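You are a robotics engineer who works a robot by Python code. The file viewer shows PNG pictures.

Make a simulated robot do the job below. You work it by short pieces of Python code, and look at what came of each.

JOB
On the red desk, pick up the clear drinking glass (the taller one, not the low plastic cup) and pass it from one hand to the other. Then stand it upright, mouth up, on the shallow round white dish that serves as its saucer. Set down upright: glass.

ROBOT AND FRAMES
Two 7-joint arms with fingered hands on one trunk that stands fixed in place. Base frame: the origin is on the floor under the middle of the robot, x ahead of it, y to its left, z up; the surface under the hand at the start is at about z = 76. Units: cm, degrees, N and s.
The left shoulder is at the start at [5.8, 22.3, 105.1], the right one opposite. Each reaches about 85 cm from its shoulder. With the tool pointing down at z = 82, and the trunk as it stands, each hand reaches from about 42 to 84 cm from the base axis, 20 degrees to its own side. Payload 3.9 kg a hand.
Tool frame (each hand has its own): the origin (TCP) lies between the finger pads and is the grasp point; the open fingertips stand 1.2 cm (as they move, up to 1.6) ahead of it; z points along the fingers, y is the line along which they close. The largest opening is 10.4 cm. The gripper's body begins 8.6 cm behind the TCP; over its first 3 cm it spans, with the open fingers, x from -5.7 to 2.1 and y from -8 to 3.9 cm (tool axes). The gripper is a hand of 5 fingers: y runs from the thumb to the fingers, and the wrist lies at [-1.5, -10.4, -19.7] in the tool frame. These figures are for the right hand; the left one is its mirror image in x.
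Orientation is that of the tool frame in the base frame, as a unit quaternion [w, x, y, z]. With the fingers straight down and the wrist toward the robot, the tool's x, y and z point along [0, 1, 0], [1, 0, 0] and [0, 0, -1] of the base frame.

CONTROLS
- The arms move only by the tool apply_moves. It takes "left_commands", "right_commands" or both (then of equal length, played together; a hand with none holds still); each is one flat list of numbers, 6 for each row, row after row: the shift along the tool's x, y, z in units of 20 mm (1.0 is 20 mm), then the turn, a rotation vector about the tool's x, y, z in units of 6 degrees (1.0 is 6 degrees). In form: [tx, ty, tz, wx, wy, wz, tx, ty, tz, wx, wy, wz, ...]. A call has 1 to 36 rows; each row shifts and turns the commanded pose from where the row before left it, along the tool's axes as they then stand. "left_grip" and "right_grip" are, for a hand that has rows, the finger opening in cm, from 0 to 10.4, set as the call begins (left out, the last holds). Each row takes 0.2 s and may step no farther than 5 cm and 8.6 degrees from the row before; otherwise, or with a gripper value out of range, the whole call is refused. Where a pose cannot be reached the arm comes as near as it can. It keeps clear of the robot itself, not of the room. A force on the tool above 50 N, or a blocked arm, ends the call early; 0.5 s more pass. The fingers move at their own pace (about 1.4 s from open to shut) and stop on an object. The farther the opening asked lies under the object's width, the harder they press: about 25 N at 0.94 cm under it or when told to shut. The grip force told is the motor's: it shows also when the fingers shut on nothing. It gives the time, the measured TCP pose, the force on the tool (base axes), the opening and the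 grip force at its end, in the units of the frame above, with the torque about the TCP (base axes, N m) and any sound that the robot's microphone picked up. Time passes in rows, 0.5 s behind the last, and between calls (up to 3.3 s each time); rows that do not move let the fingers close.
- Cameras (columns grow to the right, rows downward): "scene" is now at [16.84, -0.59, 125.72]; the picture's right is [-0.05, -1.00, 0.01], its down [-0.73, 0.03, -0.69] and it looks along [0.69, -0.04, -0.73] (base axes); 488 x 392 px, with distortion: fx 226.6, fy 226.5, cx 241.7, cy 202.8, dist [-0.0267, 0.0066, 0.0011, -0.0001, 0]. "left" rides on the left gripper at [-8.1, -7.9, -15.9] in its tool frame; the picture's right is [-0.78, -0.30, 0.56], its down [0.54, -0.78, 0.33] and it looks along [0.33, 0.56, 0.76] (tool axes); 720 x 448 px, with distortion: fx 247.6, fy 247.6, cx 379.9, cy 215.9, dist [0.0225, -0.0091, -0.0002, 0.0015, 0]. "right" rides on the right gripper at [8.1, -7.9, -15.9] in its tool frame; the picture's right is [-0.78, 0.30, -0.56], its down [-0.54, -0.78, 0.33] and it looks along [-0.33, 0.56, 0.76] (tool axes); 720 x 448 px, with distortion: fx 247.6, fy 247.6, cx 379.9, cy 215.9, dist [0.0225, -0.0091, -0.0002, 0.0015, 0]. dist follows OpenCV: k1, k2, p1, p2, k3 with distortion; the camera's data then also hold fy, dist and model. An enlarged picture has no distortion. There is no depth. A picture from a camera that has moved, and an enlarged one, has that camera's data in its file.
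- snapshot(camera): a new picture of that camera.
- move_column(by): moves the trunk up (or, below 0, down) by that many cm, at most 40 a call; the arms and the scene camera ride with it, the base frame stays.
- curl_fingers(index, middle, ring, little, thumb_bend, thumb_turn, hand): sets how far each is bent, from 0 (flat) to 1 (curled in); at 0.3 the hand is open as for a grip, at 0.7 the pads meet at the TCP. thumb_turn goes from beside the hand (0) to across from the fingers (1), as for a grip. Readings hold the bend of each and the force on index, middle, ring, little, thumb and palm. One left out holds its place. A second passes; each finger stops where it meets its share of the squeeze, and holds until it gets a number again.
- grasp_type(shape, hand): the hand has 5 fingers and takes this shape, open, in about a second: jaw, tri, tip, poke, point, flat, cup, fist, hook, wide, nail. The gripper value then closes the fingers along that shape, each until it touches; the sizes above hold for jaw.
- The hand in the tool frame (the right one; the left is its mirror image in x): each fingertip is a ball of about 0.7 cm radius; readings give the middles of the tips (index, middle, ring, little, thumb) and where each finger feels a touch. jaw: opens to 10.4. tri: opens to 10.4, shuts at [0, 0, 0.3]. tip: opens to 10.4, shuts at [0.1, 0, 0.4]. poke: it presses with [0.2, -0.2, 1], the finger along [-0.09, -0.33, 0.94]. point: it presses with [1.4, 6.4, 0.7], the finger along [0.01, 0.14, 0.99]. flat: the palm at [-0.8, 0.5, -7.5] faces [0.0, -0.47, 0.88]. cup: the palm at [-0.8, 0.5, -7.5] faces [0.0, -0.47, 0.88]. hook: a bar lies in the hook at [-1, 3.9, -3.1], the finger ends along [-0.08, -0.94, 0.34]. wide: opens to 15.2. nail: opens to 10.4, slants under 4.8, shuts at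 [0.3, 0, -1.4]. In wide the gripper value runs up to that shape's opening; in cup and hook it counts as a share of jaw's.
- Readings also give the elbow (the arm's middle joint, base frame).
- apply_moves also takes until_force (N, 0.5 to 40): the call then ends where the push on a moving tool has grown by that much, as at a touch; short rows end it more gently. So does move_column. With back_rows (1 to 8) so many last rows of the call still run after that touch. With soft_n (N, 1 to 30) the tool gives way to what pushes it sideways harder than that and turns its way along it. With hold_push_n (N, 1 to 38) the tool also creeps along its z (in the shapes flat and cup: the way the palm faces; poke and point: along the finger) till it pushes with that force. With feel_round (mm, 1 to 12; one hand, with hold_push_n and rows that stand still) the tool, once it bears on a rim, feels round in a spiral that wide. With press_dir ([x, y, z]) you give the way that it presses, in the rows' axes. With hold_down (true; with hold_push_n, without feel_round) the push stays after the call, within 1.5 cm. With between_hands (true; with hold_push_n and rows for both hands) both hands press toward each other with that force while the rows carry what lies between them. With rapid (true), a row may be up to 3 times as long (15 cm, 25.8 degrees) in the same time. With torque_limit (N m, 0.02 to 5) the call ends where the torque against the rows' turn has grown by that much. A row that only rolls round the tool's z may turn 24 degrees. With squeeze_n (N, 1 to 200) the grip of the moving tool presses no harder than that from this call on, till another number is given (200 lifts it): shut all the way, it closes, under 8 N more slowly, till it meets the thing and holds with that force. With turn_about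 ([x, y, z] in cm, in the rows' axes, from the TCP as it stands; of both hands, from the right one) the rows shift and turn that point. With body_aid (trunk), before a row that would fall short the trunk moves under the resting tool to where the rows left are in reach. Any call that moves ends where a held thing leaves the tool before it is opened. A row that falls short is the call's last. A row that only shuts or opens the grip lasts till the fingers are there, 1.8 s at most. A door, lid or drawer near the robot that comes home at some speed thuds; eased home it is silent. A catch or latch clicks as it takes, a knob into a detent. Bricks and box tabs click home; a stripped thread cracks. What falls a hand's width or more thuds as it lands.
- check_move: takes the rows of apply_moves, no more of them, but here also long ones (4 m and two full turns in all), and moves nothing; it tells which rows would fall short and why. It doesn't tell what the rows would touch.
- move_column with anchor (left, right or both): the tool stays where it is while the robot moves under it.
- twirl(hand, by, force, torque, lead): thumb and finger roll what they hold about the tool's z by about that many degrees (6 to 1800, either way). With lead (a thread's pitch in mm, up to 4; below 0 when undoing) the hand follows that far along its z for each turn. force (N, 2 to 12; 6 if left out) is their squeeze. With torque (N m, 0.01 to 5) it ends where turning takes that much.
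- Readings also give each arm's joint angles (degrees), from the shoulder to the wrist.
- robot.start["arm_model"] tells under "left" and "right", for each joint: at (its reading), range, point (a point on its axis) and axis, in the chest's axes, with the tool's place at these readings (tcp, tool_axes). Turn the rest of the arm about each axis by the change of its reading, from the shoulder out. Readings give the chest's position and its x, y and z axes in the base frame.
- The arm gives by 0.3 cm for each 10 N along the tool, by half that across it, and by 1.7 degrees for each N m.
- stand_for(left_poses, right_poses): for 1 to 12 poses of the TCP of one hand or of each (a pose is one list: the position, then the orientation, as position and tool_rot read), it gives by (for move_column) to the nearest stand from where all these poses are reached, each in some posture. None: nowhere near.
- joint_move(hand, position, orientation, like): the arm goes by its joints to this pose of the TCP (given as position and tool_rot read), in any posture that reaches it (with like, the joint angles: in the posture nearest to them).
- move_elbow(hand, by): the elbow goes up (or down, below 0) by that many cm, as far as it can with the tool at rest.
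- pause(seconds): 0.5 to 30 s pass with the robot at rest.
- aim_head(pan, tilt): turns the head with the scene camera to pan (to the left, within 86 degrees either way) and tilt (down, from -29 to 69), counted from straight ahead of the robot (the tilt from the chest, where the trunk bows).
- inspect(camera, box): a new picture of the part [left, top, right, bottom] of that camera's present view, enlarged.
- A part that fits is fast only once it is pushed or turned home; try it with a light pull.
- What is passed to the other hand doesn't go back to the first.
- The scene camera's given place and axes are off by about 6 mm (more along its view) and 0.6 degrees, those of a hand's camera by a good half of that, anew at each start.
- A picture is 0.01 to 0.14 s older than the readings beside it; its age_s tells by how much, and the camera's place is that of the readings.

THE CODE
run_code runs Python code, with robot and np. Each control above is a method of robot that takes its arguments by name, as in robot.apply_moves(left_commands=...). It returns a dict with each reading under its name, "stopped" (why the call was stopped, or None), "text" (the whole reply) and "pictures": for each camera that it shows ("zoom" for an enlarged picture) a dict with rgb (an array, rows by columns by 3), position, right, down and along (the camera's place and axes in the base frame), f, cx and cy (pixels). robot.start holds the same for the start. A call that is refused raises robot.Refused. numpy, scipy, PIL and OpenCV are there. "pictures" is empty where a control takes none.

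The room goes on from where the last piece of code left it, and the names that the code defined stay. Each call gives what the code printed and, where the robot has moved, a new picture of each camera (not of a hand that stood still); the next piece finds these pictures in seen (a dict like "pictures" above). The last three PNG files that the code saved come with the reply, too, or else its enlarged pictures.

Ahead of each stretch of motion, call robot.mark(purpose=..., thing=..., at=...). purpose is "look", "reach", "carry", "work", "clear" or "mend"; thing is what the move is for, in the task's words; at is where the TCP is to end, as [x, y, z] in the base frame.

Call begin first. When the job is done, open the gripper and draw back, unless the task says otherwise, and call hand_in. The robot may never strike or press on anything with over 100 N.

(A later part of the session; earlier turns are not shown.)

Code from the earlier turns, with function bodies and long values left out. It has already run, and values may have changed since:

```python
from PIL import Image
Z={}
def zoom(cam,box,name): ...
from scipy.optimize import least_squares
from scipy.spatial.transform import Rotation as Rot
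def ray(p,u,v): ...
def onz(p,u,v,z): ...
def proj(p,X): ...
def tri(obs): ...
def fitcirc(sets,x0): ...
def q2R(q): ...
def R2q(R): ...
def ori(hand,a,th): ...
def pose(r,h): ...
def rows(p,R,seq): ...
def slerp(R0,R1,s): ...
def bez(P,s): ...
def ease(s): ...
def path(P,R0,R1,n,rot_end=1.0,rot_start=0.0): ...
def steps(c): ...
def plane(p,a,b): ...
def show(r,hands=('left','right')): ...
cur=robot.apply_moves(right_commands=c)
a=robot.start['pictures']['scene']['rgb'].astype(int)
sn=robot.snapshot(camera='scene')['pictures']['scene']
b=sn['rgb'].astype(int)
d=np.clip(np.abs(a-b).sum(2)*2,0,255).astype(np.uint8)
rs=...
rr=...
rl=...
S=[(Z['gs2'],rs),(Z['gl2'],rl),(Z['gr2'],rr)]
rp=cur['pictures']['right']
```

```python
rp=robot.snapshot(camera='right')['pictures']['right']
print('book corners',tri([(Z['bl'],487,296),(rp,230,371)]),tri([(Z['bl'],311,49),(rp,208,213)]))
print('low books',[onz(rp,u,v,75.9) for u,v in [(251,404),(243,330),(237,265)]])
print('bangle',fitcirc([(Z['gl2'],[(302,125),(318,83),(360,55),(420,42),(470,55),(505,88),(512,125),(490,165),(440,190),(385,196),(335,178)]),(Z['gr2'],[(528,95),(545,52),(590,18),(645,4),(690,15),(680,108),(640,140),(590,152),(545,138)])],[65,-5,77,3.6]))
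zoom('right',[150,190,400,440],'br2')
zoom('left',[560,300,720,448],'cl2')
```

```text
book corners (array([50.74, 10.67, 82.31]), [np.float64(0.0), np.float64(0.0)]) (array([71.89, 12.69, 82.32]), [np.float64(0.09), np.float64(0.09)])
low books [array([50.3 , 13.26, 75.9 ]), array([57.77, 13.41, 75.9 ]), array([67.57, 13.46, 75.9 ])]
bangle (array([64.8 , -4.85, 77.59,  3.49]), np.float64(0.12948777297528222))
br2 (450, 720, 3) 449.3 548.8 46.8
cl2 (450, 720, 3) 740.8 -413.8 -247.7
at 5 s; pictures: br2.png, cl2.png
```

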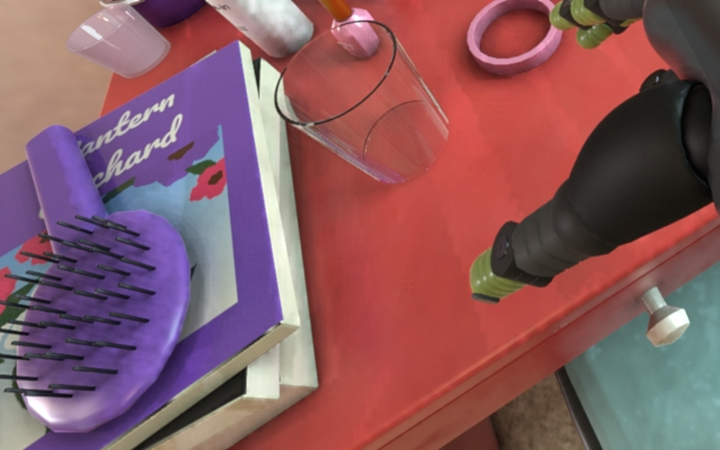

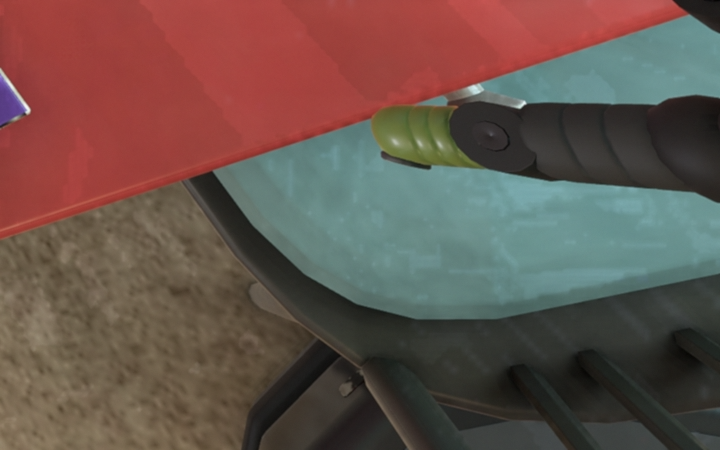

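```python
G=np.array([61.2,5.25,75.9])
Rp=ori('right',55,40);fR=np.array([np.cos(np.radians(55)),np.sin(np.radians(55)),0])
pp=G+[0,0,3.1]-0.35*fR
robot.mark(purpose='reach',thing='clear drinking glass',at=pp.tolist())
cur=robot.move_elbow(hand='right',by=13);show(cur,['right'])
```

```text
t 6.4 stopped None
  right position [50.99, -2.87, 84.47]
  right tool_rot [-0.162, 0.838, 0.347, 0.39]
  right ft_force [0.4, -0.1, 0.2]
  right torque [0.01, -0.03, 0.0]
  right width 10.2
  right finger_force 0.2
  right bend [0.31, 0.3, 0.95, 0.96, 0.3, 0.97]
  right finger forces [0.1, 0.0, 0.1, 0.1, 0.0, 0.0]
  right fingertips [[0.85, 5.77, 0.29], [-0.88, 5.89, 0.39], [-2.52, -0.72, -5.49], [-3.58, -0.79, -6.17], [-0.01, -6.03, 0.16]]
  right joint angles [77.3, 30.2, -86.2, 127.0, 10.4, -96.9, 151.0]
  right elbow [33.13, -37.04, 94.04]
at 6 s; pictures: scene
```

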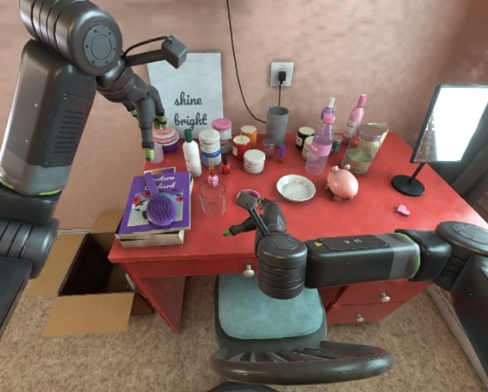

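```python
pR,RR=pose(cur,'right')
seq=path([pR,pp-10.5*fR+[0,0,5.5],pp-5*fR+[0,0,3.2],pp],RR,Rp,10,rot_end=0.6)
for p,R in seq: print(p, Rp[:,1]@(p-pp), fR@(p-pp))
c=rows(pR,RR,seq);print(steps(c))
ck=robot.check_move(right_commands=c);print(ck['text'])
if 'every row is in reach' in ck['text']:
    cur=robot.apply_moves(right_commands=c,right_grip=9.7);show(cur,['right']);print(pp)
    zoom('right',[270,160,480,380],'a');zoom('left',[450,170,660,330],'b');zoom('scene',[170,160,290,260],'c')
```

```text
[51.62 -2.95 84.46] -3.145517324994906 -11.861186476046392
[52.59 -2.9  84.35] -2.3770787918346548 -11.26648606389797
[53.78 -2.57 84.09] -1.592457081248626 -10.30732256108791
[55.09 -1.85 83.62] -0.9320051333318238 -8.973632342532264
[56.41 -0.78 82.95] -0.46326271362751187 -7.332216251846348
[57.68  0.55 82.1 ] -0.18590457212955022 -5.518204269596804
[58.83  1.96 81.17] -0.054769781576415585 -3.7071604901775808
[59.8   3.26 80.27] -0.009655452584478376 -2.081087787508837
[60.54  4.31 79.5 ] -0.0005580231684051833 -0.8015915497579968
[61.    4.96 79.  ] 0.0 0.0
(np.float64(2.0398198058637007), np.float64(2.146118774304522))
every row is in reach
right fingertips at the last pose, as now bent (base frame): [[66.3, 2.4, 79.7], [65.7, 1.5, 78.2], [57.1, 0.7, 80.8], [56.3, -0.2, 80.4], [56.2, 8.6, 79.0]]
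t 8.8 stopped None
  right position [61.11, 4.97, 78.96]
  right tool_rot [-0.194, 0.804, 0.418, 0.375]
  right ft_force [-0.2, -0.1, -0.2]
  right torque [-0.02, 0.02, 0.01]
  right width 9.65
  right finger_force 0.1
  right bend [0.33, 0.33, 0.95, 0.96, 0.33, 0.98]
  right finger forces [0.1, 0.0, 0.0, 0.0, 0.0, 0.1]
  right fingertips [[0.89, 5.41, 0.37], [-0.88, 5.57, 0.37], [-2.52, -0.72, -5.49], [-3.68, -0.75, -6.13], [0.07, -5.61, 0.35]]
  right joint angles [77.0, 19.4, -87.9, 97.2, 10.1, -69.5, 143.7]
  right elbow [34.84, -31.2, 93.18]
[61.    4.96 79.  ]
a (450, 720, 3) 509.5 370.3 114.8
b (450, 720, 3) 700.6 -127.5 129.2
c (392, 488, 3) 884.0 289.8 167.7
at 9 s; pictures: scene, right, a.png, b.png, c.png
```

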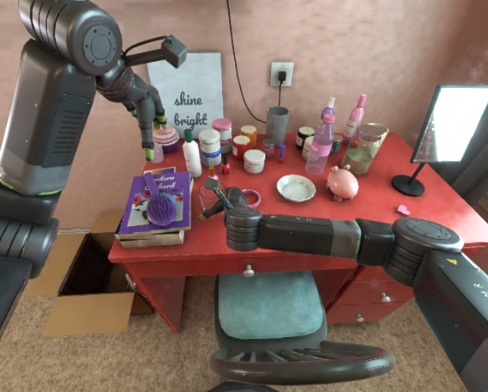

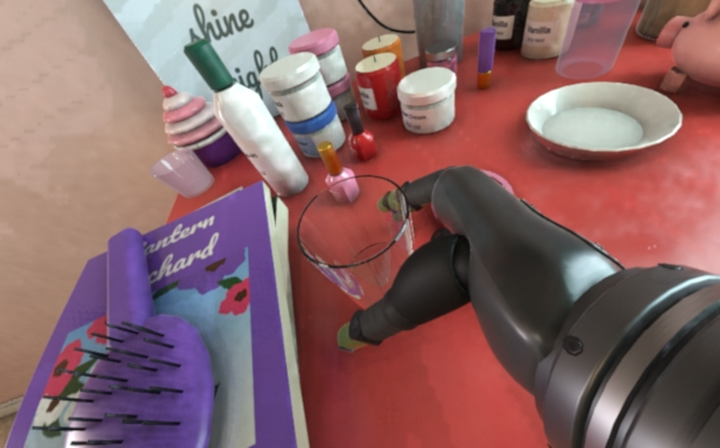

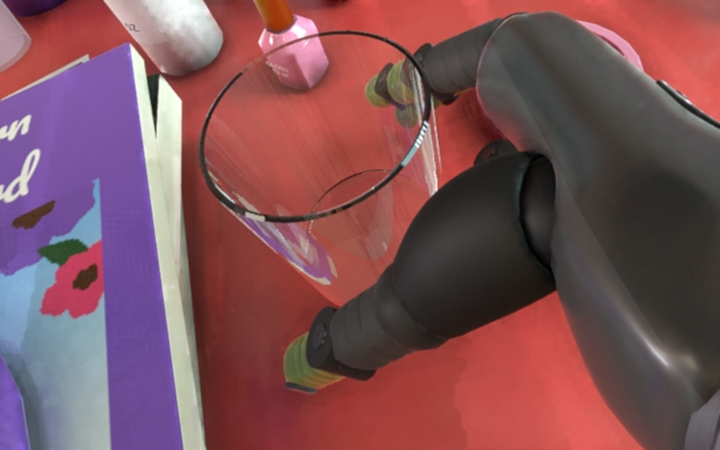

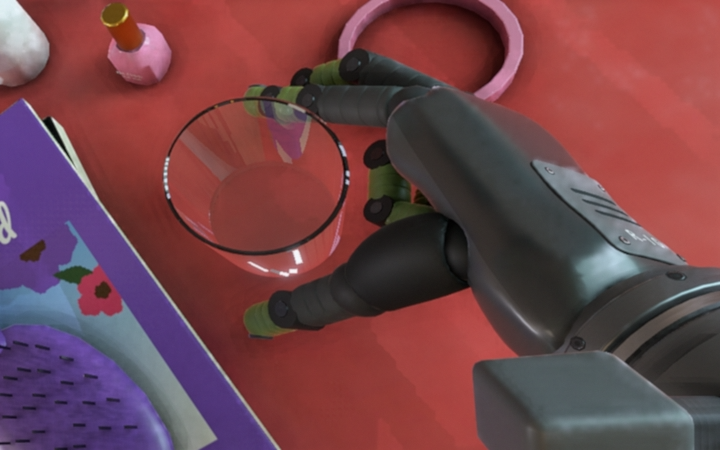

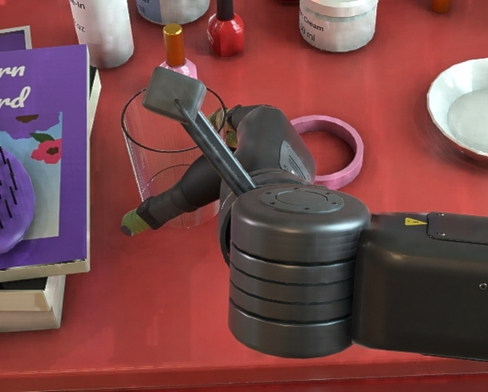

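```python
ra=[(201,152),(210,115),(245,72),(295,41),(345,32),(390,42),(420,70),(430,105),(415,150),(375,190),(325,214),(285,219),(240,208),(212,185)]
rb=[(166,180),(175,143),(205,113),(255,98),(300,108),(335,137),(348,175),(336,215),(305,243),(260,253),(215,246),(180,218)]
print(fitcirc([(Z['a'],ra),(Z['b'],rb)],[61,5,84.6,3.5]))
cur=robot.apply_moves(right_commands=[0]*6,right_grip=0,squeeze_n=14);show(cur,['right'])
zoom('right',[270,160,480,380],'a');zoom('left',[450,170,660,330],'b')
```

```text
(array([61.04,  5.22, 84.88,  3.42]), np.float64(0.09920662178135321))
t 11.0 stopped None
  right position [61.13, 4.98, 78.97]
  right tool_rot [-0.194, 0.804, 0.418, 0.375]
  right ft_force [0.4, -0.3, 0.0]
  right torque [-0.06, -0.06, -0.01]
  right width 6.82
  right finger_force 13.9
  right bend [0.37, 0.47, 0.98, 1.0, 0.48, 0.99]
  right finger forces [3.9, 8.5, 0.0, 0.1, 11.8, 0.0]
  right fingertips [[0.77, 4.6, 0.52], [-0.87, 3.74, 0.42], [-2.4, -0.75, -5.98], [-3.6, -0.69, -6.74], [-0.05, -3.46, 0.35]]
  right joint angles [77.0, 19.3, -88.0, 97.1, 10.0, -69.5, 143.7]
  right elbow [34.84, -31.2, 93.18]
right_touch [[1.04, 3.47, -1.42], [-0.9, 3.25, 0.37], None, None, [0.13, -2.99, 0.3]]
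a (450, 720, 3) 509.5 370.3 114.8
b (450, 720, 3) 700.6 -127.5 129.2
at 11 s; pictures: scene, right, a.png, b.png
```

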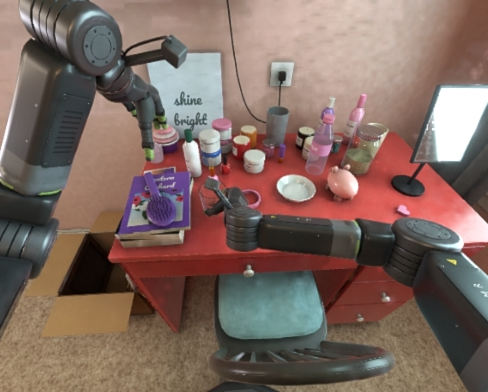

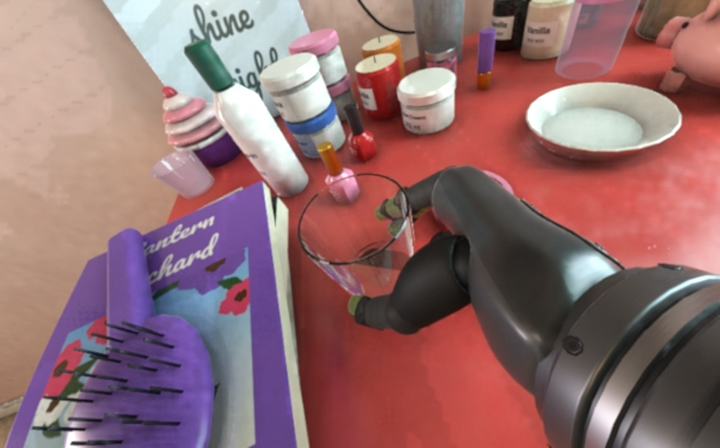

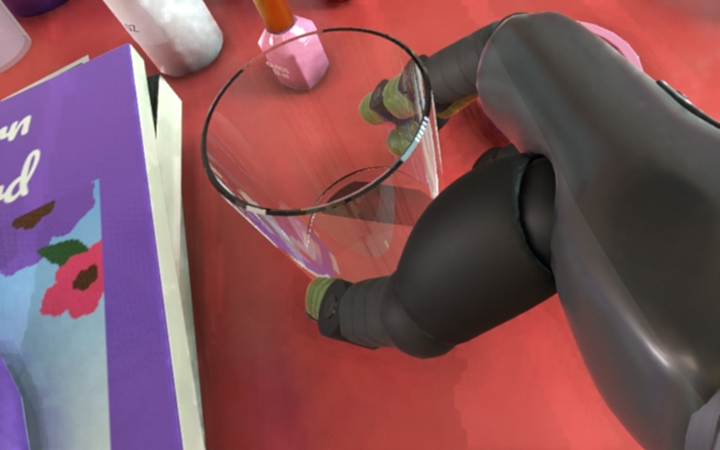

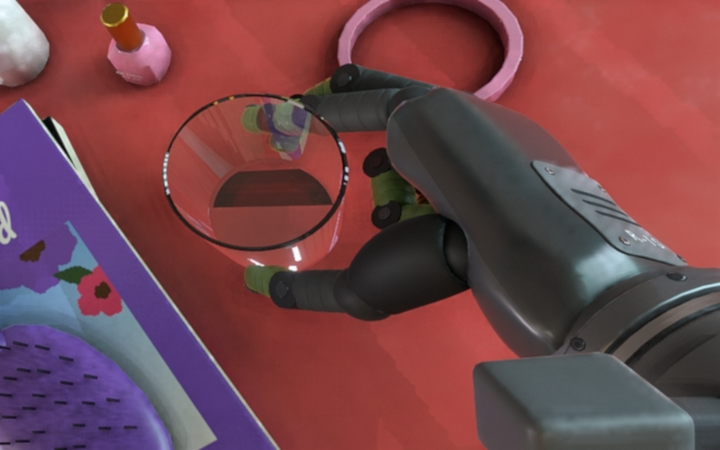

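```python
pR,RR=pose(cur,'right')
rimT=RR.T@(np.array([61.25,5.15,84.75])-pR);axT=RR.T@np.array([0,0,1.]);print(rimT)
Rh=ori('right',78,40);Lh=ori('left',-90,50)
hR=np.array([57,-5,87.]);rimH=hR+Rh@rimT
hL=rimH+[0,0.3,-1.5];preL=hL-7*Lh[:,2]
print(rimH,hL,preL)
pL,RL=pose(cur,'left')
sR=path([pR,pR+[0,0,7.5],[59,1,87],hR],RR,Rh,14,rot_start=0.2)
sR=sR+[sR[-1]]*1
sL=[(pL,RL)]*3+path([pL,[57.5,9,101.5],preL-3*Lh[:,2],preL],RL,Lh,12)
cR=rows(pR,RR,sR);cL=rows(pL,RL,sL);print(steps(cR),steps(cL))
ck=robot.check_move(right_commands=cR+[0]*6,left_commands=cL+[0,0,3.5,0,0,0]);print(ck['text'])
if 'every row is in reach' in ck['text']:
    robot.mark(purpose='reach',thing='clear drinking glass, with the left hand for the pass',at=preL.tolist())
    cur=robot.grasp_type(shape='tri',hand='left')
    robot.mark(purpose='carry',thing='clear drinking glass',at=hR.tolist())
    cur=robot.apply_moves(right_commands=cR,left_commands=cL);show(cur)
    zoom('right',[270,130,480,350],'a');zoom('left',[250,130,480,380],'b');zoom('scene',[170,90,340,240],'c')
```

```text
[ 4.56  0.01 -3.56]
[57.05 -4.8  92.78] [57.05 -4.5  91.28] [57.05 -0.   96.64]
(np.float64(1.3308710484070305), np.float64(2.727026492735951)) (np.float64(1.988793536953963), np.float64(4.386608610796609))
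every row is in reach
left fingertips at the last pose, as now bent (base frame): [[62.7, -5.3, 91.6], [62.8, -4.1, 90.4], [62.9, -2.5, 89.6], [62.6, -0.1, 90.1], [51.0, -4.8, 91.2]]
right fingertips at the last pose, as now bent (base frame): [[61.6, -4.9, 87.4], [60.5, -5.9, 86.2], [54.9, -10.8, 89.2], [54.7, -12.0, 88.7], [53.5, -4.0, 87.0]]
t 16.0 stopped None
  left position [56.97, -0.38, 96.71]
  left tool_rot [0.243, 0.666, 0.664, -0.239]
  left ft_force [-0.8, 0.5, -0.1]
  left torque [0.01, 0.02, 0.01]
  left width 10.2
  left finger_force 0.0
  left bend [0.31, 0.3, 0.95, 0.96, 0.3, 0.97]
  left finger forces [0.0, 0.0, 0.0, 0.0, 0.0, 0.1]
  left fingertips [[-0.79, 5.88, 0.34], [0.86, 6.0, 0.4], [2.5, -0.72, -5.61], [3.6, -0.78, -6.09], [-0.03, -6.01, 0.16]]
  left joint angles [67.8, 17.9, -34.3, 104.6, 46.8, -85.1, 66.9]
  left elbow [33.49, 31.26, 90.01]
  right position [56.85, -4.81, 87.2]
  right tool_rot [-0.267, 0.704, 0.571, 0.328]
  right ft_force [0.0, 0.2, -0.7]
  right torque [-0.01, 0.02, -0.02]
  right width 6.71
  right finger_force 13.6
  right bend [0.37, 0.46, 1.0, 1.0, 0.49, 1.0]
  right finger forces [1.3, 9.9, 0.0, 0.0, 11.2, 0.0]
  right fingertips [[0.71, 4.73, 0.56], [-0.95, 3.82, 0.39], [-2.46, -0.39, -6.52], [-3.71, -0.43, -7.0], [0.01, -3.52, 0.34]]
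  right joint angles [87.4, 47.4, -86.6, 113.3, 37.0, -42.0, 116.0]
  right elbow [28.95, -45.15, 100.22]
right_touch [[1.01, 3.59, -1.42], [-0.88, 3.34, 0.47], None, None, [0.02, -2.94, 0.3]]
a (450, 720, 3) 508.7 370.2 176.0
b (450, 720, 3) 448.3 386.9 155.1
c (392, 488, 3) 585.5 208.9 295.2
at 16 s; pictures: scene, right, left, a.png, b.png, c.png
```

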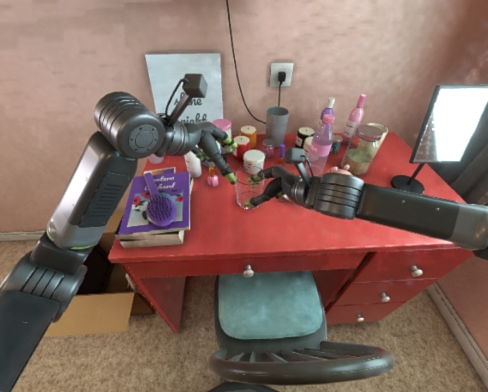

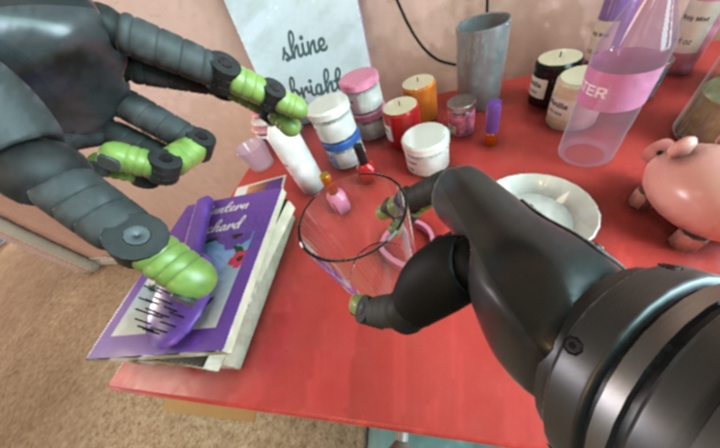

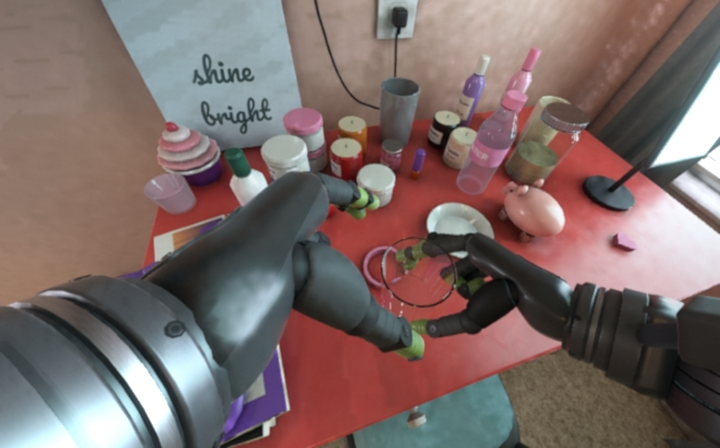

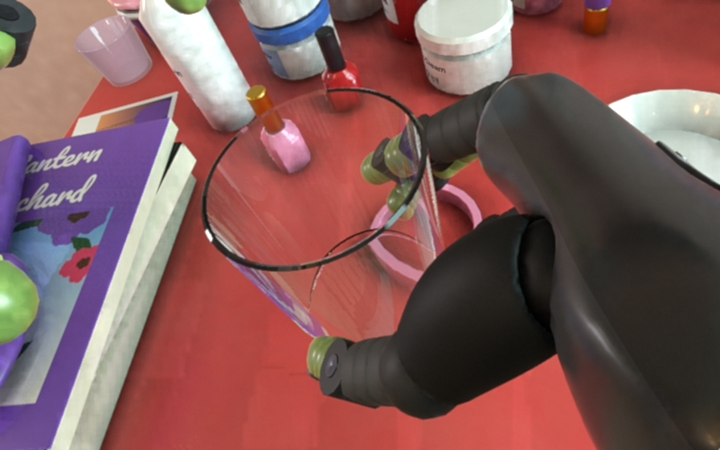

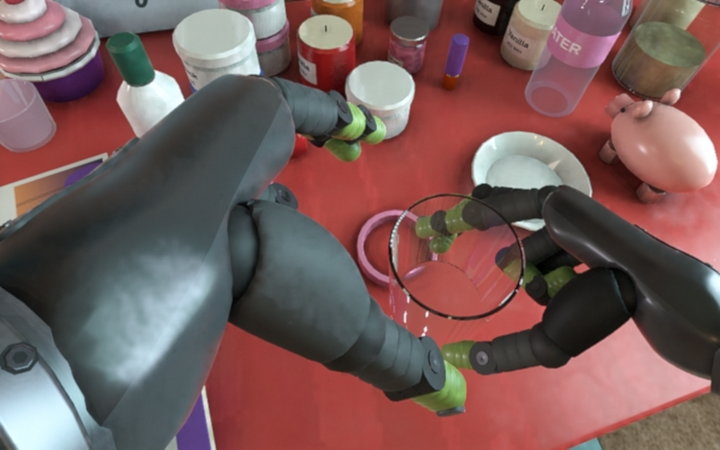

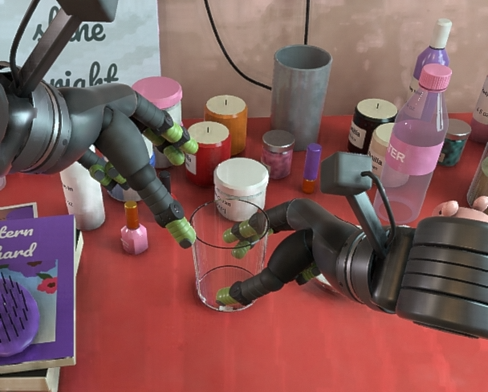

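```python
def fit3(sets,x0,r=None):
    def res(q):
        n=np.array([q[3],q[4],1.]);n/=np.linalg.norm(n);out=[]
        for p,pts in sets:
            for u,v in pts:
                o,d=ray(p,u,v);X=o+d*((q[:3]-o)@n)/(d@n);out.append(np.linalg.norm(X-q[:3])-(r or q[5]))
        return out
    o=least_squares(res,list(x0)+[0,0,3.5]);return o.x[:3],np.degrees(o.x[3:5]),o.x[5],np.std(o.fun)
ra=[(204,207),(213,168),(240,133),(290,101),(345,89),(385,97),(413,118),(424,155),(410,196),(375,235),(330,258),(285,268),(245,263),(215,240)]
rb=[(391,250),(398,222),(420,202),(450,195),(485,204),(512,228),(524,262),(516,293),(494,312),(463,318),(428,309),(402,285)]
rc=[(191,226),(197,211),(212,202),(230,199),(252,204),(265,214),(268,228),(258,241),(232,248),(207,244)]
S=[(Z['a'],ra),(Z['b'],rb),(Z['c'],rc)]
print(fit3(S,[57,-5,92.8]));print(fit3(S[:2],[57,-5,92.8]));print(fitcirc(S[:2],[57,-5,92.8,3.5]))
for s_ in S: print(fit3([s_],[57,-5,92.8],r=3.48))
pR,RR=pose(cur,'right');print(pR+RR@rimT,RR@axT)
print('floor',fitcirc([(Z['a'],[(310,305),(316,272),(338,244),(370,231),(400,232),(422,244)]),(Z['b'],[(403,280),(413,266),(435,260),(460,268),(477,290)]),(Z['c'],[(198,285),(208,271),(228,265),(250,271)])],[57,-5,85,2.85]))
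```

```text
(array([57.2 , -4.4 , 92.67]), array([-0.97,  0.36]), np.float64(3.4222141815990414), np.float64(0.22971301033913968))
(array([57.21, -4.29, 92.86]), array([-0.35,  2.21]), np.float64(3.422907655414252), np.float64(0.1374267636101457))
(array([57.23, -4.31, 92.83,  3.43]), np.float64(0.14517514952300256))
(array([57.46, -4.34, 92.77]), array([0.91, 1.3 ]), np.float64(3.5), np.float64(0.014332056580022077))
(array([57.13, -4.27, 92.64]), array([1.28, 0.89]), np.float64(3.5), np.float64(0.01154490049990037))
(array([57.66, -4.73, 92.04]), array([0.54, 1.46]), np.float64(3.5), np.float64(0.028228254067199577))
[56.91 -4.62 92.98] [ 0. -0.  1.]
floor (array([57.19, -4.59, 84.89,  2.83]), np.float64(0.2025764177412241))
at 16 s; pictures: none, as the robot has not moved
```

```python
rp=robot.snapshot(camera='right')['pictures']['right'];lp=robot.snapshot(camera='left')['pictures']['left']
pL,RL=pose(cur,'left')
def onplane(p,u,v,P,R,x):
    o,d=ray(p,u,v);o=R.T@(o-P);d=R.T@d;return o+d*(x-o[0])/d[0]
for nm,uv,x in [('ring PIP',(201,143),2.2),('ring DIP',(164,166),2.1),('ring tip',(108,157),2.5),('idx DIP',(275,93),-1.4),('idx PIP',(226,68),-1.6),('idx tip',(296,107),-0.8),('th IP',(137,235),-0.8),('th tip',(198,277),0)]:
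    print(nm,onplane(rp,*uv,pL,RL,x))
print('ring PIP tri',RL.T@(tri([(rp,201,143),(Z['b'],283,195)])[0]-pL))
for nm,uv,x in [('ring PIP',(505,257),-2.2),('ring DIP',(538,290),-2.1),('th IP',(482,358),0.8),('idx PIP',(473,213),1.6)]:
    print('R',nm,onplane(Z['b'],*uv,pR,RR,x))
```

```text
ring PIP [ 2.2  2.2 -3.4]
ring DIP [ 2.1  -0.31 -3.89]
ring tip [ 2.5  -0.85 -5.87]
idx DIP [-1.4   5.28 -1.25]
idx PIP [-1.6   4.48 -3.68]
idx tip [-0.8   6.08  0.05]
th IP [-0.8  -5.1  -2.12]
th tip [ 0.   -5.63  0.11]
ring PIP tri [ 2.53  2.51 -3.51]
R ring PIP [-2.2   1.82 -3.25]
R ring DIP [-2.1  -0.81 -4.71]
R th IP [ 0.8  -4.31 -1.56]
R idx PIP [ 1.6   3.54 -3.27]
at 16 s; pictures: none, as the robot has not moved
```

```python
Lh=ori('left',-95,50);hL=np.array([57.08,-4.25,91.35])
robot.mark(purpose='reach',thing='clear drinking glass, with the left hand for the pass',at=hL.tolist())
seq=path([pL,hL-3*Lh[:,2],hL],RL,Lh,9,rot_end=0.6)
c=rows(pL,RL,seq);print(steps(c))
cur=robot.apply_moves(left_commands=c,until_force=6);show(cur)
zoom('right',[250,130,480,350],'a');zoom('left',[280,150,480,390],'b');zoom('scene',[200,130,310,225],'c')
```

```text
(np.float64(0.9704862182652867), np.float64(1.2053114316716895))
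t 19.8 stopped None
  left position [56.8, -3.99, 91.14]
  left tool_rot [0.23, 0.693, 0.635, -0.254]
  left ft_force [-0.1, 0.1, 0.1]
  left torque [-0.04, -0.02, 0.03]
  left width 10.2
  left finger_force 0.1
  left bend [0.31, 0.3, 0.95, 0.96, 0.3, 0.97]
  left finger forces [0.0, 0.0, 0.0, 0.0, 0.0, 0.1]
  left fingertips [[-0.79, 5.88, 0.34], [0.86, 6.0, 0.4], [2.5, -0.72, -5.61], [3.6, -0.78, -6.09], [-0.03, -6.01, 0.16]]
  left joint angles [63.3, 15.5, -38.6, 100.8, 45.7, -77.3, 62.3]
  left elbow [32.58, 29.86, 87.57]
  right position [56.85, -4.82, 87.2]
  right tool_rot [-0.267, 0.704, 0.571, 0.328]
  right ft_force [0.2, -0.6, -1.8]
  right torque [-0.03, 0.0, -0.02]
  right width 6.77
  right finger_force 13.3
  right bend [0.37, 0.46, 1.0, 1.0, 0.52, 1.0]
  right finger forces [0.9, 10.1, 0.1, 0.0, 10.8, 0.0]
  right fingertips [[0.84, 4.73, 0.61], [-0.95, 3.82, 0.39], [-2.46, -0.39, -6.52], [-3.71, -0.43, -7.0], [-0.05, -3.41, 0.26]]
  right joint angles [87.4, 47.4, -86.6, 113.4, 37.0, -42.0, 116.0]
  right elbow [28.95, -45.15, 100.22]
right_touch [[1.01, 3.5, -1.22], [-0.91, 3.36, 0.43], None, None, [0.1, -2.87, 0.26]]
a (450, 720, 3) 508.7 390.6 176.0
b (450, 720, 3) 467.4 360.1 124.1
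c (392, 488, 3) 929.5 188.9 300.4
at 20 s; pictures: scene, left, a.png, b.png, c.png
```

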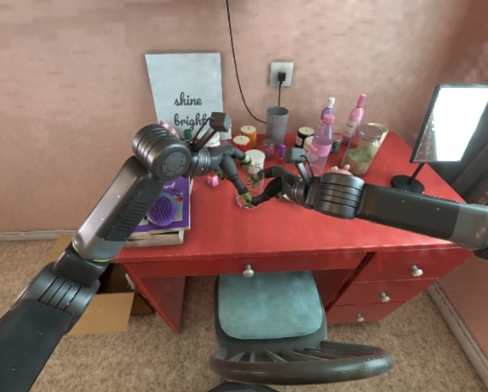

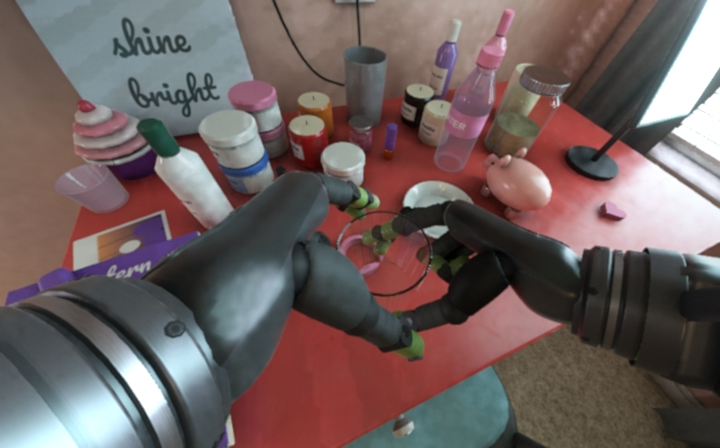

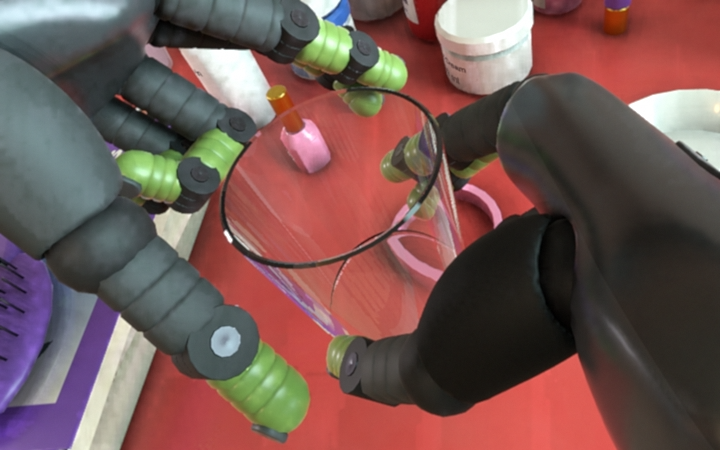

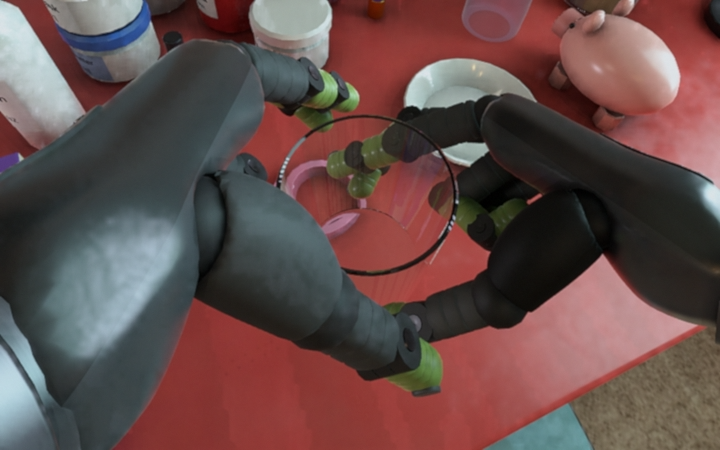

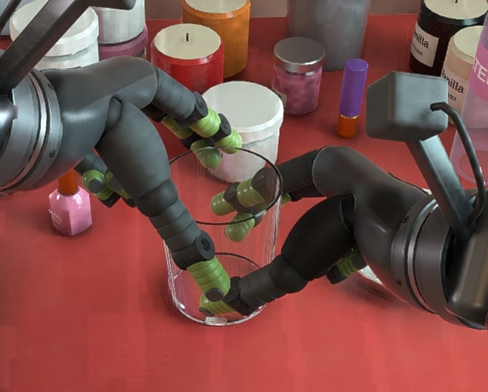

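```python
rb=[(278,185),(290,153),(320,127),(365,116),(405,125),(440,153),(457,195),(447,235),(415,262),(375,274),(345,271)]
ra=[(224,207),(233,168),(256,136),(310,101),(365,89),(405,97),(433,118),(441,155),(428,196),(395,233),(350,256),(305,266),(265,261),(235,240)]
pL,RL=pose(cur,'left');pR,RR=pose(cur,'right')
print(fitcirc([(Z['a'],ra),(Z['b'],rb)],[57,-5,92.8,3.5]))
for s_ in [(Z['a'],ra),(Z['b'],rb)]:
    f=fit3([s_],[57,-5,92.8],r=3.47);print(f, RL.T@(f[0]-pL))
print('tips',[pL+RL@np.array(t) for t in cur['left_fingertips']])
# cross-check of the left tips in the right camera
print(proj(Z['a'],[pL+RL@np.array(t) for t in cur['left_fingertips']]))
print(proj(Z['b'],[pL+RL@np.array(t) for t in cur['left_fingertips']]))
```

```text
(array([57.29, -4.3 , 92.81,  3.41]), np.float64(0.1355014436812186))
(array([57.51, -4.32, 92.75]), array([1.07, 1.38]), np.float64(3.5), np.float64(0.017238709439463717)) [-1.24  0.73 -1.06]
(array([57.19, -4.19, 92.69]), array([1.4, 0.9]), np.float64(3.5), np.float64(0.02057492974428009)) [-1.13  0.4  -1.08]
tips [array([62.58, -5.33, 91.37]), array([62.81, -4.12, 90.26]), array([56.58,  1.58, 93.83]), array([56.62,  2.73, 93.49]), array([50.8 , -3.58, 91.06])]
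[[389.27  84.89]
 [367.6  105.36]
 [131.99 181.6 ]
 [108.54 189.78]
 [277.7  416.02]]
[[343.49  99.41]
 [318.05 116.48]
 [216.8  237.38]
 [182.88 252.11]
 [419.67 369.83]]
at 20 s; pictures: none, as the robot has not moved
```

```python
robot.mark(purpose='reach',thing='clear drinking glass, with the left hand for the pass',at=[57.0,-4.25,91.25])
c=rows(pL,RL,[(pL+[0.2,-0.25,0.1],RL)])+[0]*6*6
cur=robot.apply_moves(left_commands=c,left_grip=0,squeeze_n=14);show(cur)
zoom('right',[250,130,480,350],'a');zoom('left',[280,150,480,390],'b');zoom('scene',[200,130,310,225],'c')
```

```text
t 21.7 stopped None
  left position [57.12, -4.24, 91.32]
  left tool_rot [0.23, 0.693, 0.635, -0.254]
  left ft_force [1.2, -0.3, 0.4]
  left torque [-0.03, -0.04, -0.02]
  left width 6.33
  left finger_force 14.3
  left bend [0.45, 0.44, 0.97, 0.98, 0.47, 0.99]
  left finger forces [7.3, 6.1, 0.0, 0.0, 12.3, 0.0]
  left fingertips [[-0.9, 3.92, 0.47], [0.88, 4.04, 0.39], [2.49, -0.74, -5.93], [3.58, -0.82, -6.56], [0.08, -3.78, 0.37]]
  left joint angles [63.8, 15.0, -38.8, 100.1, 45.6, -77.2, 62.3]
  left elbow [32.37, 29.59, 87.73]
  right position [56.84, -4.82, 87.2]
  right tool_rot [-0.267, 0.703, 0.571, 0.329]
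  right ft_force [-1.3, 0.6, -2.6]
  right torque [-0.02, -0.02, 0.01]
  right width 6.54
  right finger_force 13.8
  right bend [0.39, 0.46, 1.0, 1.0, 0.5, 1.0]
  right finger forces [0.0, 9.8, 0.0, 0.0, 11.0, 0.0]
  right fingertips [[0.78, 4.47, 0.57], [-0.95, 3.82, 0.39], [-2.46, -0.39, -6.52], [-3.71, -0.43, -7.0], [-0.05, -3.41, 0.26]]
  right joint angles [87.4, 47.4, -86.6, 113.4, 36.8, -42.1, 116.1]
  right elbow [28.95, -45.15, 100.22]
left_touch [[-0.87, 3.5, 0.28], [0.83, 3.54, 0.39], None, None, [-0.06, -3.26, 0.25]]
right_touch [None, [-0.88, 3.37, 0.36], None, None, [-0.02, -2.94, 0.33]]
a (450, 720, 3) 508.7 390.6 176.0
b (450, 720, 3) 467.4 360.1 124.1
c (392, 488, 3) 929.5 188.9 300.4
at 22 s; pictures: scene, left, a.png, b.png, c.png
```

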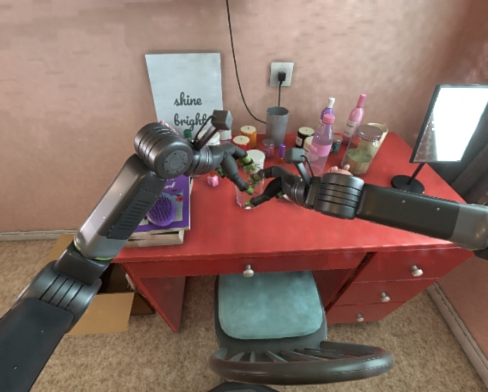

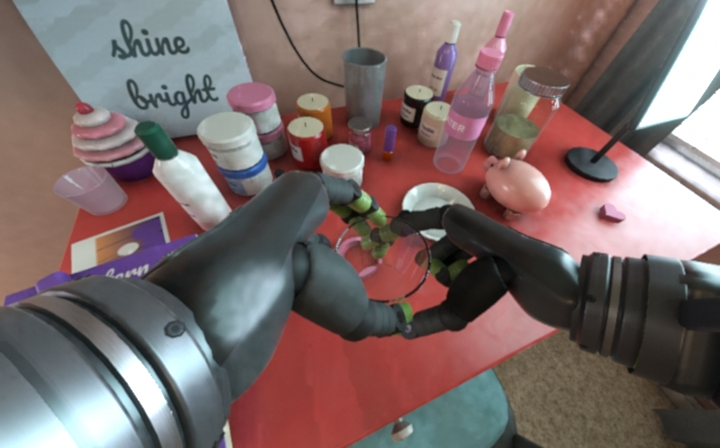

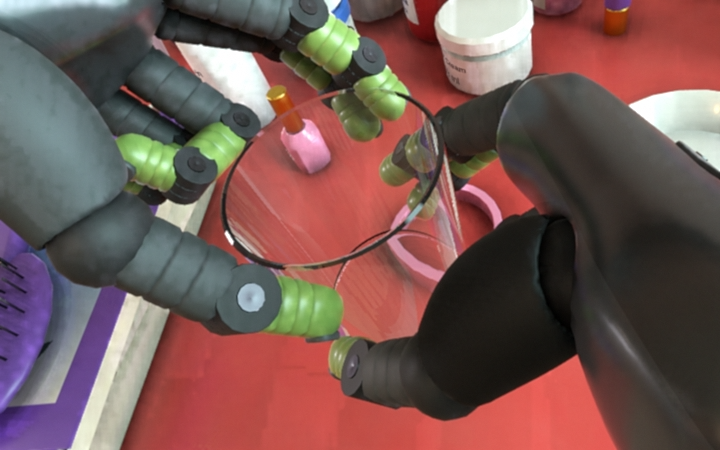

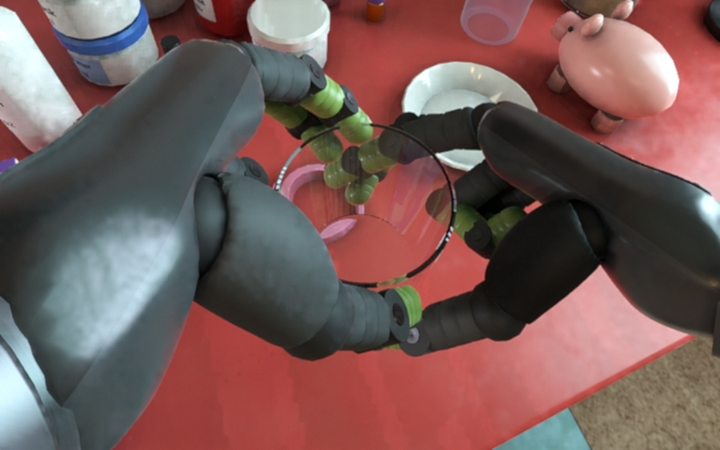

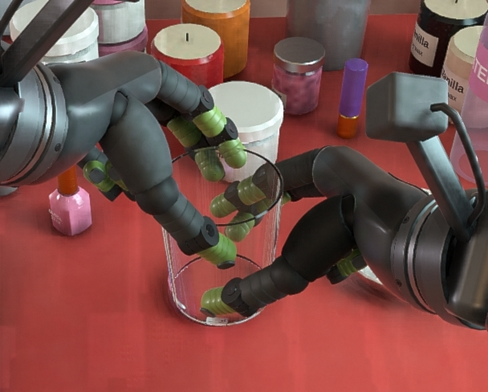

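```python
pR,RR=pose(cur,'right')
f=np.array([np.cos(np.radians(78)),np.sin(np.radians(78)),0])
endR=np.array([50,-27,94.]);Re=ori('right',62,45)
seq=[(pR,RR)]*4+path([pR,pR-9*f+[0,0,2.5],pR-16*f+[-1,0,5],endR],RR,Re,11,rot_start=0.35)
c=rows(pR,RR,seq);print(steps(c))
ck=robot.check_move(right_commands=c);print(ck['text'])
if 'every row is in reach' in ck['text']:
    robot.mark(purpose='clear',thing='clear drinking glass',at=endR.tolist())
    cur=robot.apply_moves(right_commands=c,right_grip=10.2);show(cur)
    zoom('left',[310,165,480,330],'b');zoom('scene',[205,145,295,220],'c');zoom('right',[100,130,420,360],'a')
```

```text
(np.float64(2.896914892989057), np.float64(3.125980827585089))
every row is in reach
right fingertips at the last pose, as now bent (base frame): [[54.4, -28.3, 94.2], [53.2, -29.1, 93.1], [46.6, -32.5, 96.9], [46.0, -33.5, 96.4], [47.1, -25.3, 93.8]]
t 26.2 stopped None
  left position [57.11, -4.27, 91.27]
  left tool_rot [0.23, 0.693, 0.635, -0.254]
  left ft_force [0.5, -0.2, 1.1]
  left torque [-0.03, -0.01, -0.02]
  left width 6.33
  left finger_force 14.3
  left bend [0.45, 0.45, 1.0, 1.0, 0.47, 0.99]
  left finger forces [7.6, 5.9, 0.0, 0.1, 13.6, 0.0]
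  left fingertips [[-0.91, 3.9, 0.4], [0.94, 3.96, 0.41], [2.53, -0.46, -6.53], [3.74, -0.66, -7.08], [-0.16, -3.86, 0.29]]
  left joint angles [63.8, 15.0, -38.7, 99.9, 45.7, -77.1, 62.1]
  left elbow [32.5, 29.6, 87.47]
  right position [50.01, -27.27, 94.0]
  right tool_rot [-0.195, 0.791, 0.478, 0.328]
  right ft_force [-0.7, -0.4, 0.0]
  right torque [-0.01, -0.03, 0.0]
  right width 9.99
  right finger_force 0.0
  right bend [0.32, 0.31, 0.95, 0.96, 0.31, 0.97]
  right finger forces [0.1, 0.1, 0.0, 0.0, 0.1, 0.0]
  right fingertips [[0.91, 5.79, 0.3], [-0.87, 5.89, 0.39], [-2.46, -0.69, -5.47], [-3.59, -0.8, -6.18], [-0.06, -5.84, 0.17]]
  right joint angles [99.2, 85.4, -85.6, 128.9, 59.2, -45.9, 100.1]
  right elbow [10.49, -55.11, 105.43]
left_touch [[-0.97, 3.46, 0.36], [0.75, 3.49, 0.4], None, None, [-0.05, -3.41, 0.26]]
b (450, 720, 3) 677.6 319.2 139.0
c (392, 488, 3) 1178.3 200.4 301.9
a (450, 720, 3) 487.1 593.9 168.3
at 26 s; pictures: scene, right, b.png, c.png, a.png
```

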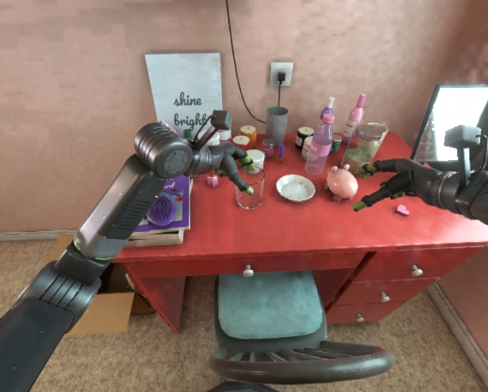

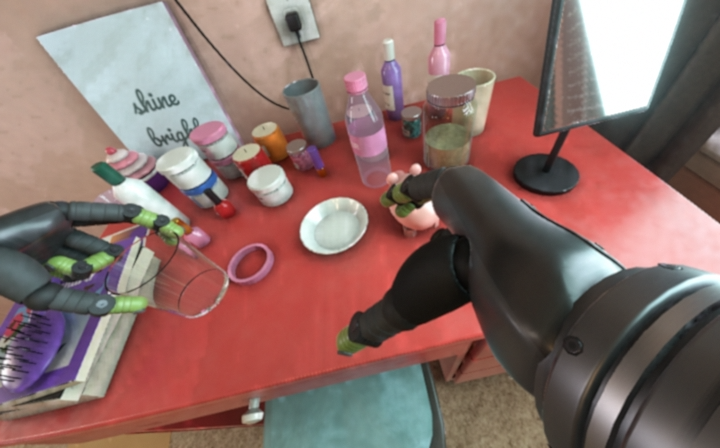

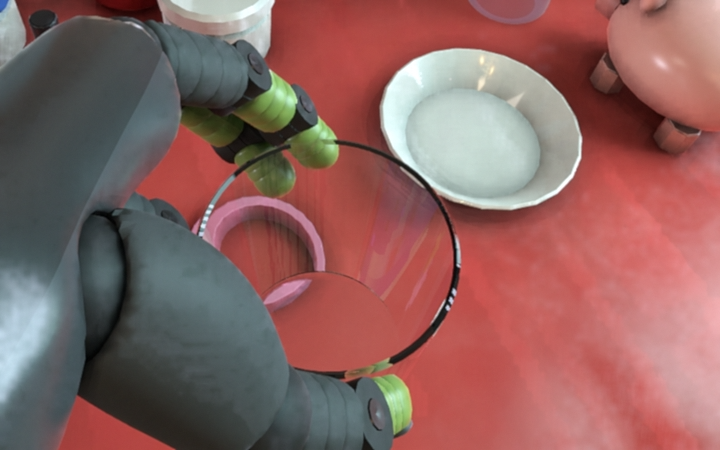

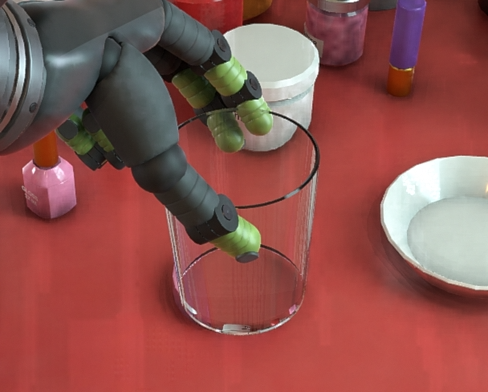

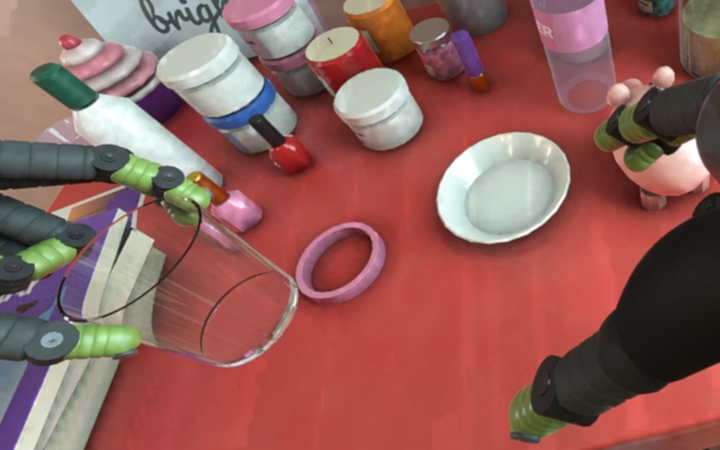

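```python
pL,RL=pose(cur,'left')
rb=[(201,235),(215,198),(245,166),(290,146),(340,142),(390,157),(430,190),(455,240),(452,295),(425,338),(390,362),(330,376)]
ra=[(165,200),(192,202),(200,220),(185,255),(150,290),(110,313),(80,320),(62,310),(63,283)]
rc=[(180,125),(205,114),(235,109),(275,113),(303,128),(318,155),(310,180),(285,198),(245,207)]
for s_ in [(Z['b'],rb),(Z['a'],ra),(Z['c'],rc)]: print(fit3([s_],[57,-4.3,92.8],r=3.47))
print(fit3([(Z['b'],rb),(Z['a'],ra)],[57,-4.3,92.8]))
fb=[(263,298),(285,280),(320,272),(355,280),(380,298)]
fa=[(201,345),(208,315),(232,287),(262,272),(285,277)]
fc=[(183,280),(197,258),(215,249),(265,247),(290,260),(300,277)]
print('floor',fitcirc([(Z['b'],fb),(Z['a'],fa)],[57,-4.3,84.8,2.85]),fitcirc([(Z['b'],fb),(Z['a'],fa),(Z['c'],fc)],[57,-4.3,84.8,2.85]))
db=[(380,110),(387,84),(404,65),(430,53),(460,48),(492,52),(522,64),(549,83),(570,107),(581,133),(581,158),(571,180),(550,197),(520,208),(485,209),(450,201),(390,150)]
da=[(436,200),(446,172),(470,148),(500,134),(530,132),(555,143),(569,165),(569,190),(553,218),(527,236),(497,243),(468,240),(445,225)]
print('dish',fitcirc([(Z['b'],db),(Z['a'],da)],[68,-20,78,6]))
for s_ in [(Z['b'],db),(Z['a'],da)]:
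    print(least_squares(lambda q:[np.hypot(*(onz(s_[0],u,v,78.1)[:2]-q[:2]))-q[2] for u,v in s_[1]],[68,-20,6]).x)
```

```text
(array([57.07, -4.3 , 92.57]), array([0.26, 1.95]), np.float64(3.5), np.float64(0.010790710395184786))
(array([57.46, -4.31, 92.54]), array([1.89, 2.15]), np.float64(3.5), np.float64(0.012446838887658285))
(array([56.51, -4.55, 92.89]), array([1.77, 2.26]), np.float64(3.5), np.float64(0.020551963135509818))
(array([57.23, -4.36, 92.59]), array([2.58, 2.64]), np.float64(3.4692847724633893), np.float64(0.12393278664238465))
floor (array([57.14, -4.8 , 84.85,  2.78]), np.float64(0.10399823383980715)) (array([56.97, -4.9 , 84.76,  2.85]), np.float64(0.1981487906293689))
dish (array([ 68.22, -20.11,  78.04,   6.05]), np.float64(0.12642784839106633))
[ 68.06 -20.03   6.01]
[ 68.34 -20.17   6.07]
at 26 s; pictures: none, as the robot has not moved
```

```python
ax=np.array([np.radians(1.0),np.radians(2.3),1]);ax/=np.linalg.norm(ax)
rimC=np.array([57.2,-4.35,92.58]);botC=rimC-8.75*ax
botT=RL.T@(botC-pL);axT=RL.T@ax;rimTL=RL.T@(rimC-pL)
v=np.cross(ax,[0,0,1]);Lp=Rot.from_euler('z',8,degrees=True).as_matrix()@Rot.from_rotvec(v).as_matrix()@RL
print(botC,Lp@axT)
D=np.array([68.15,-20.05,76.3])
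placeL=D-Lp@botT;hov=placeL+[0,0,2.2];print(placeL)
seq=path([pL,[63,-12,91.8],placeL+[0,0,8],hov],RL,Lp,15,rot_end=0.8)
c=rows(pL,RL,seq);print(steps(c))
ck=robot.check_move(left_commands=c+rows(hov,Lp,[(placeL-[0,0,0.7],Lp)]));print(ck['text'])
if 'every row is in reach' in ck['text']:
    robot.mark(purpose='carry',thing='clear drinking glass onto the white dish',at=placeL.tolist())
    cur=robot.apply_moves(left_commands=c+[0]*12);show(cur,['left']);print(hov)
    zoom('left',[300,165,480,340],'b');zoom('scene',[255,135,335,210],'c');zoom('right',[260,150,400,270],'a')
```

```text
[57.05 -4.7  83.84] [0. 0. 1.]
[ 68.07 -19.93  83.74]
(np.float64(2.1421476429898636), np.float64(0.9192709919410791))
every row is in reach
left fingertips at the last pose, as now bent (base frame): [[72.1, -20.7, 83.6], [72.2, -19.3, 82.5], [67.4, -14.0, 86.9], [67.2, -12.7, 86.7], [64.3, -20.4, 83.1]]
t 30.1 stopped None
  left position [68.05, -19.99, 86.22]
  left tool_rot [0.237, 0.653, 0.684, -0.221]
  left ft_force [-0.7, -0.6, 0.2]
  left torque [0.0, 0.02, -0.04]
  left width 6.14
  left finger_force 13.5
  left bend [0.45, 0.45, 1.0, 1.0, 0.48, 1.0]
  left finger forces [8.0, 6.0, 0.1, 0.0, 13.9, 0.1]
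  left fingertips [[-0.91, 3.9, 0.4], [0.94, 3.96, 0.41], [2.53, -0.46, -6.53], [3.74, -0.66, -7.08], [0.01, -3.9, 0.32]]
  left joint angles [86.3, -7.9, -70.6, 49.0, 48.1, -48.0, 74.9]
  left elbow [37.16, 16.0, 98.27]
left_touch [[-0.92, 3.53, 0.21], [0.83, 3.5, 0.42], None, None, [-0.08, -3.41, 0.33]]
[ 68.07 -19.93  85.94]
b (450, 720, 3) 639.2 334.4 131.1
c (392, 488, 3) 1173.0 -33.8 354.1
a (450, 720, 3) 929.9 546.7 246.9
at 30 s; pictures: scene, left, b.png, c.png, a.png
```

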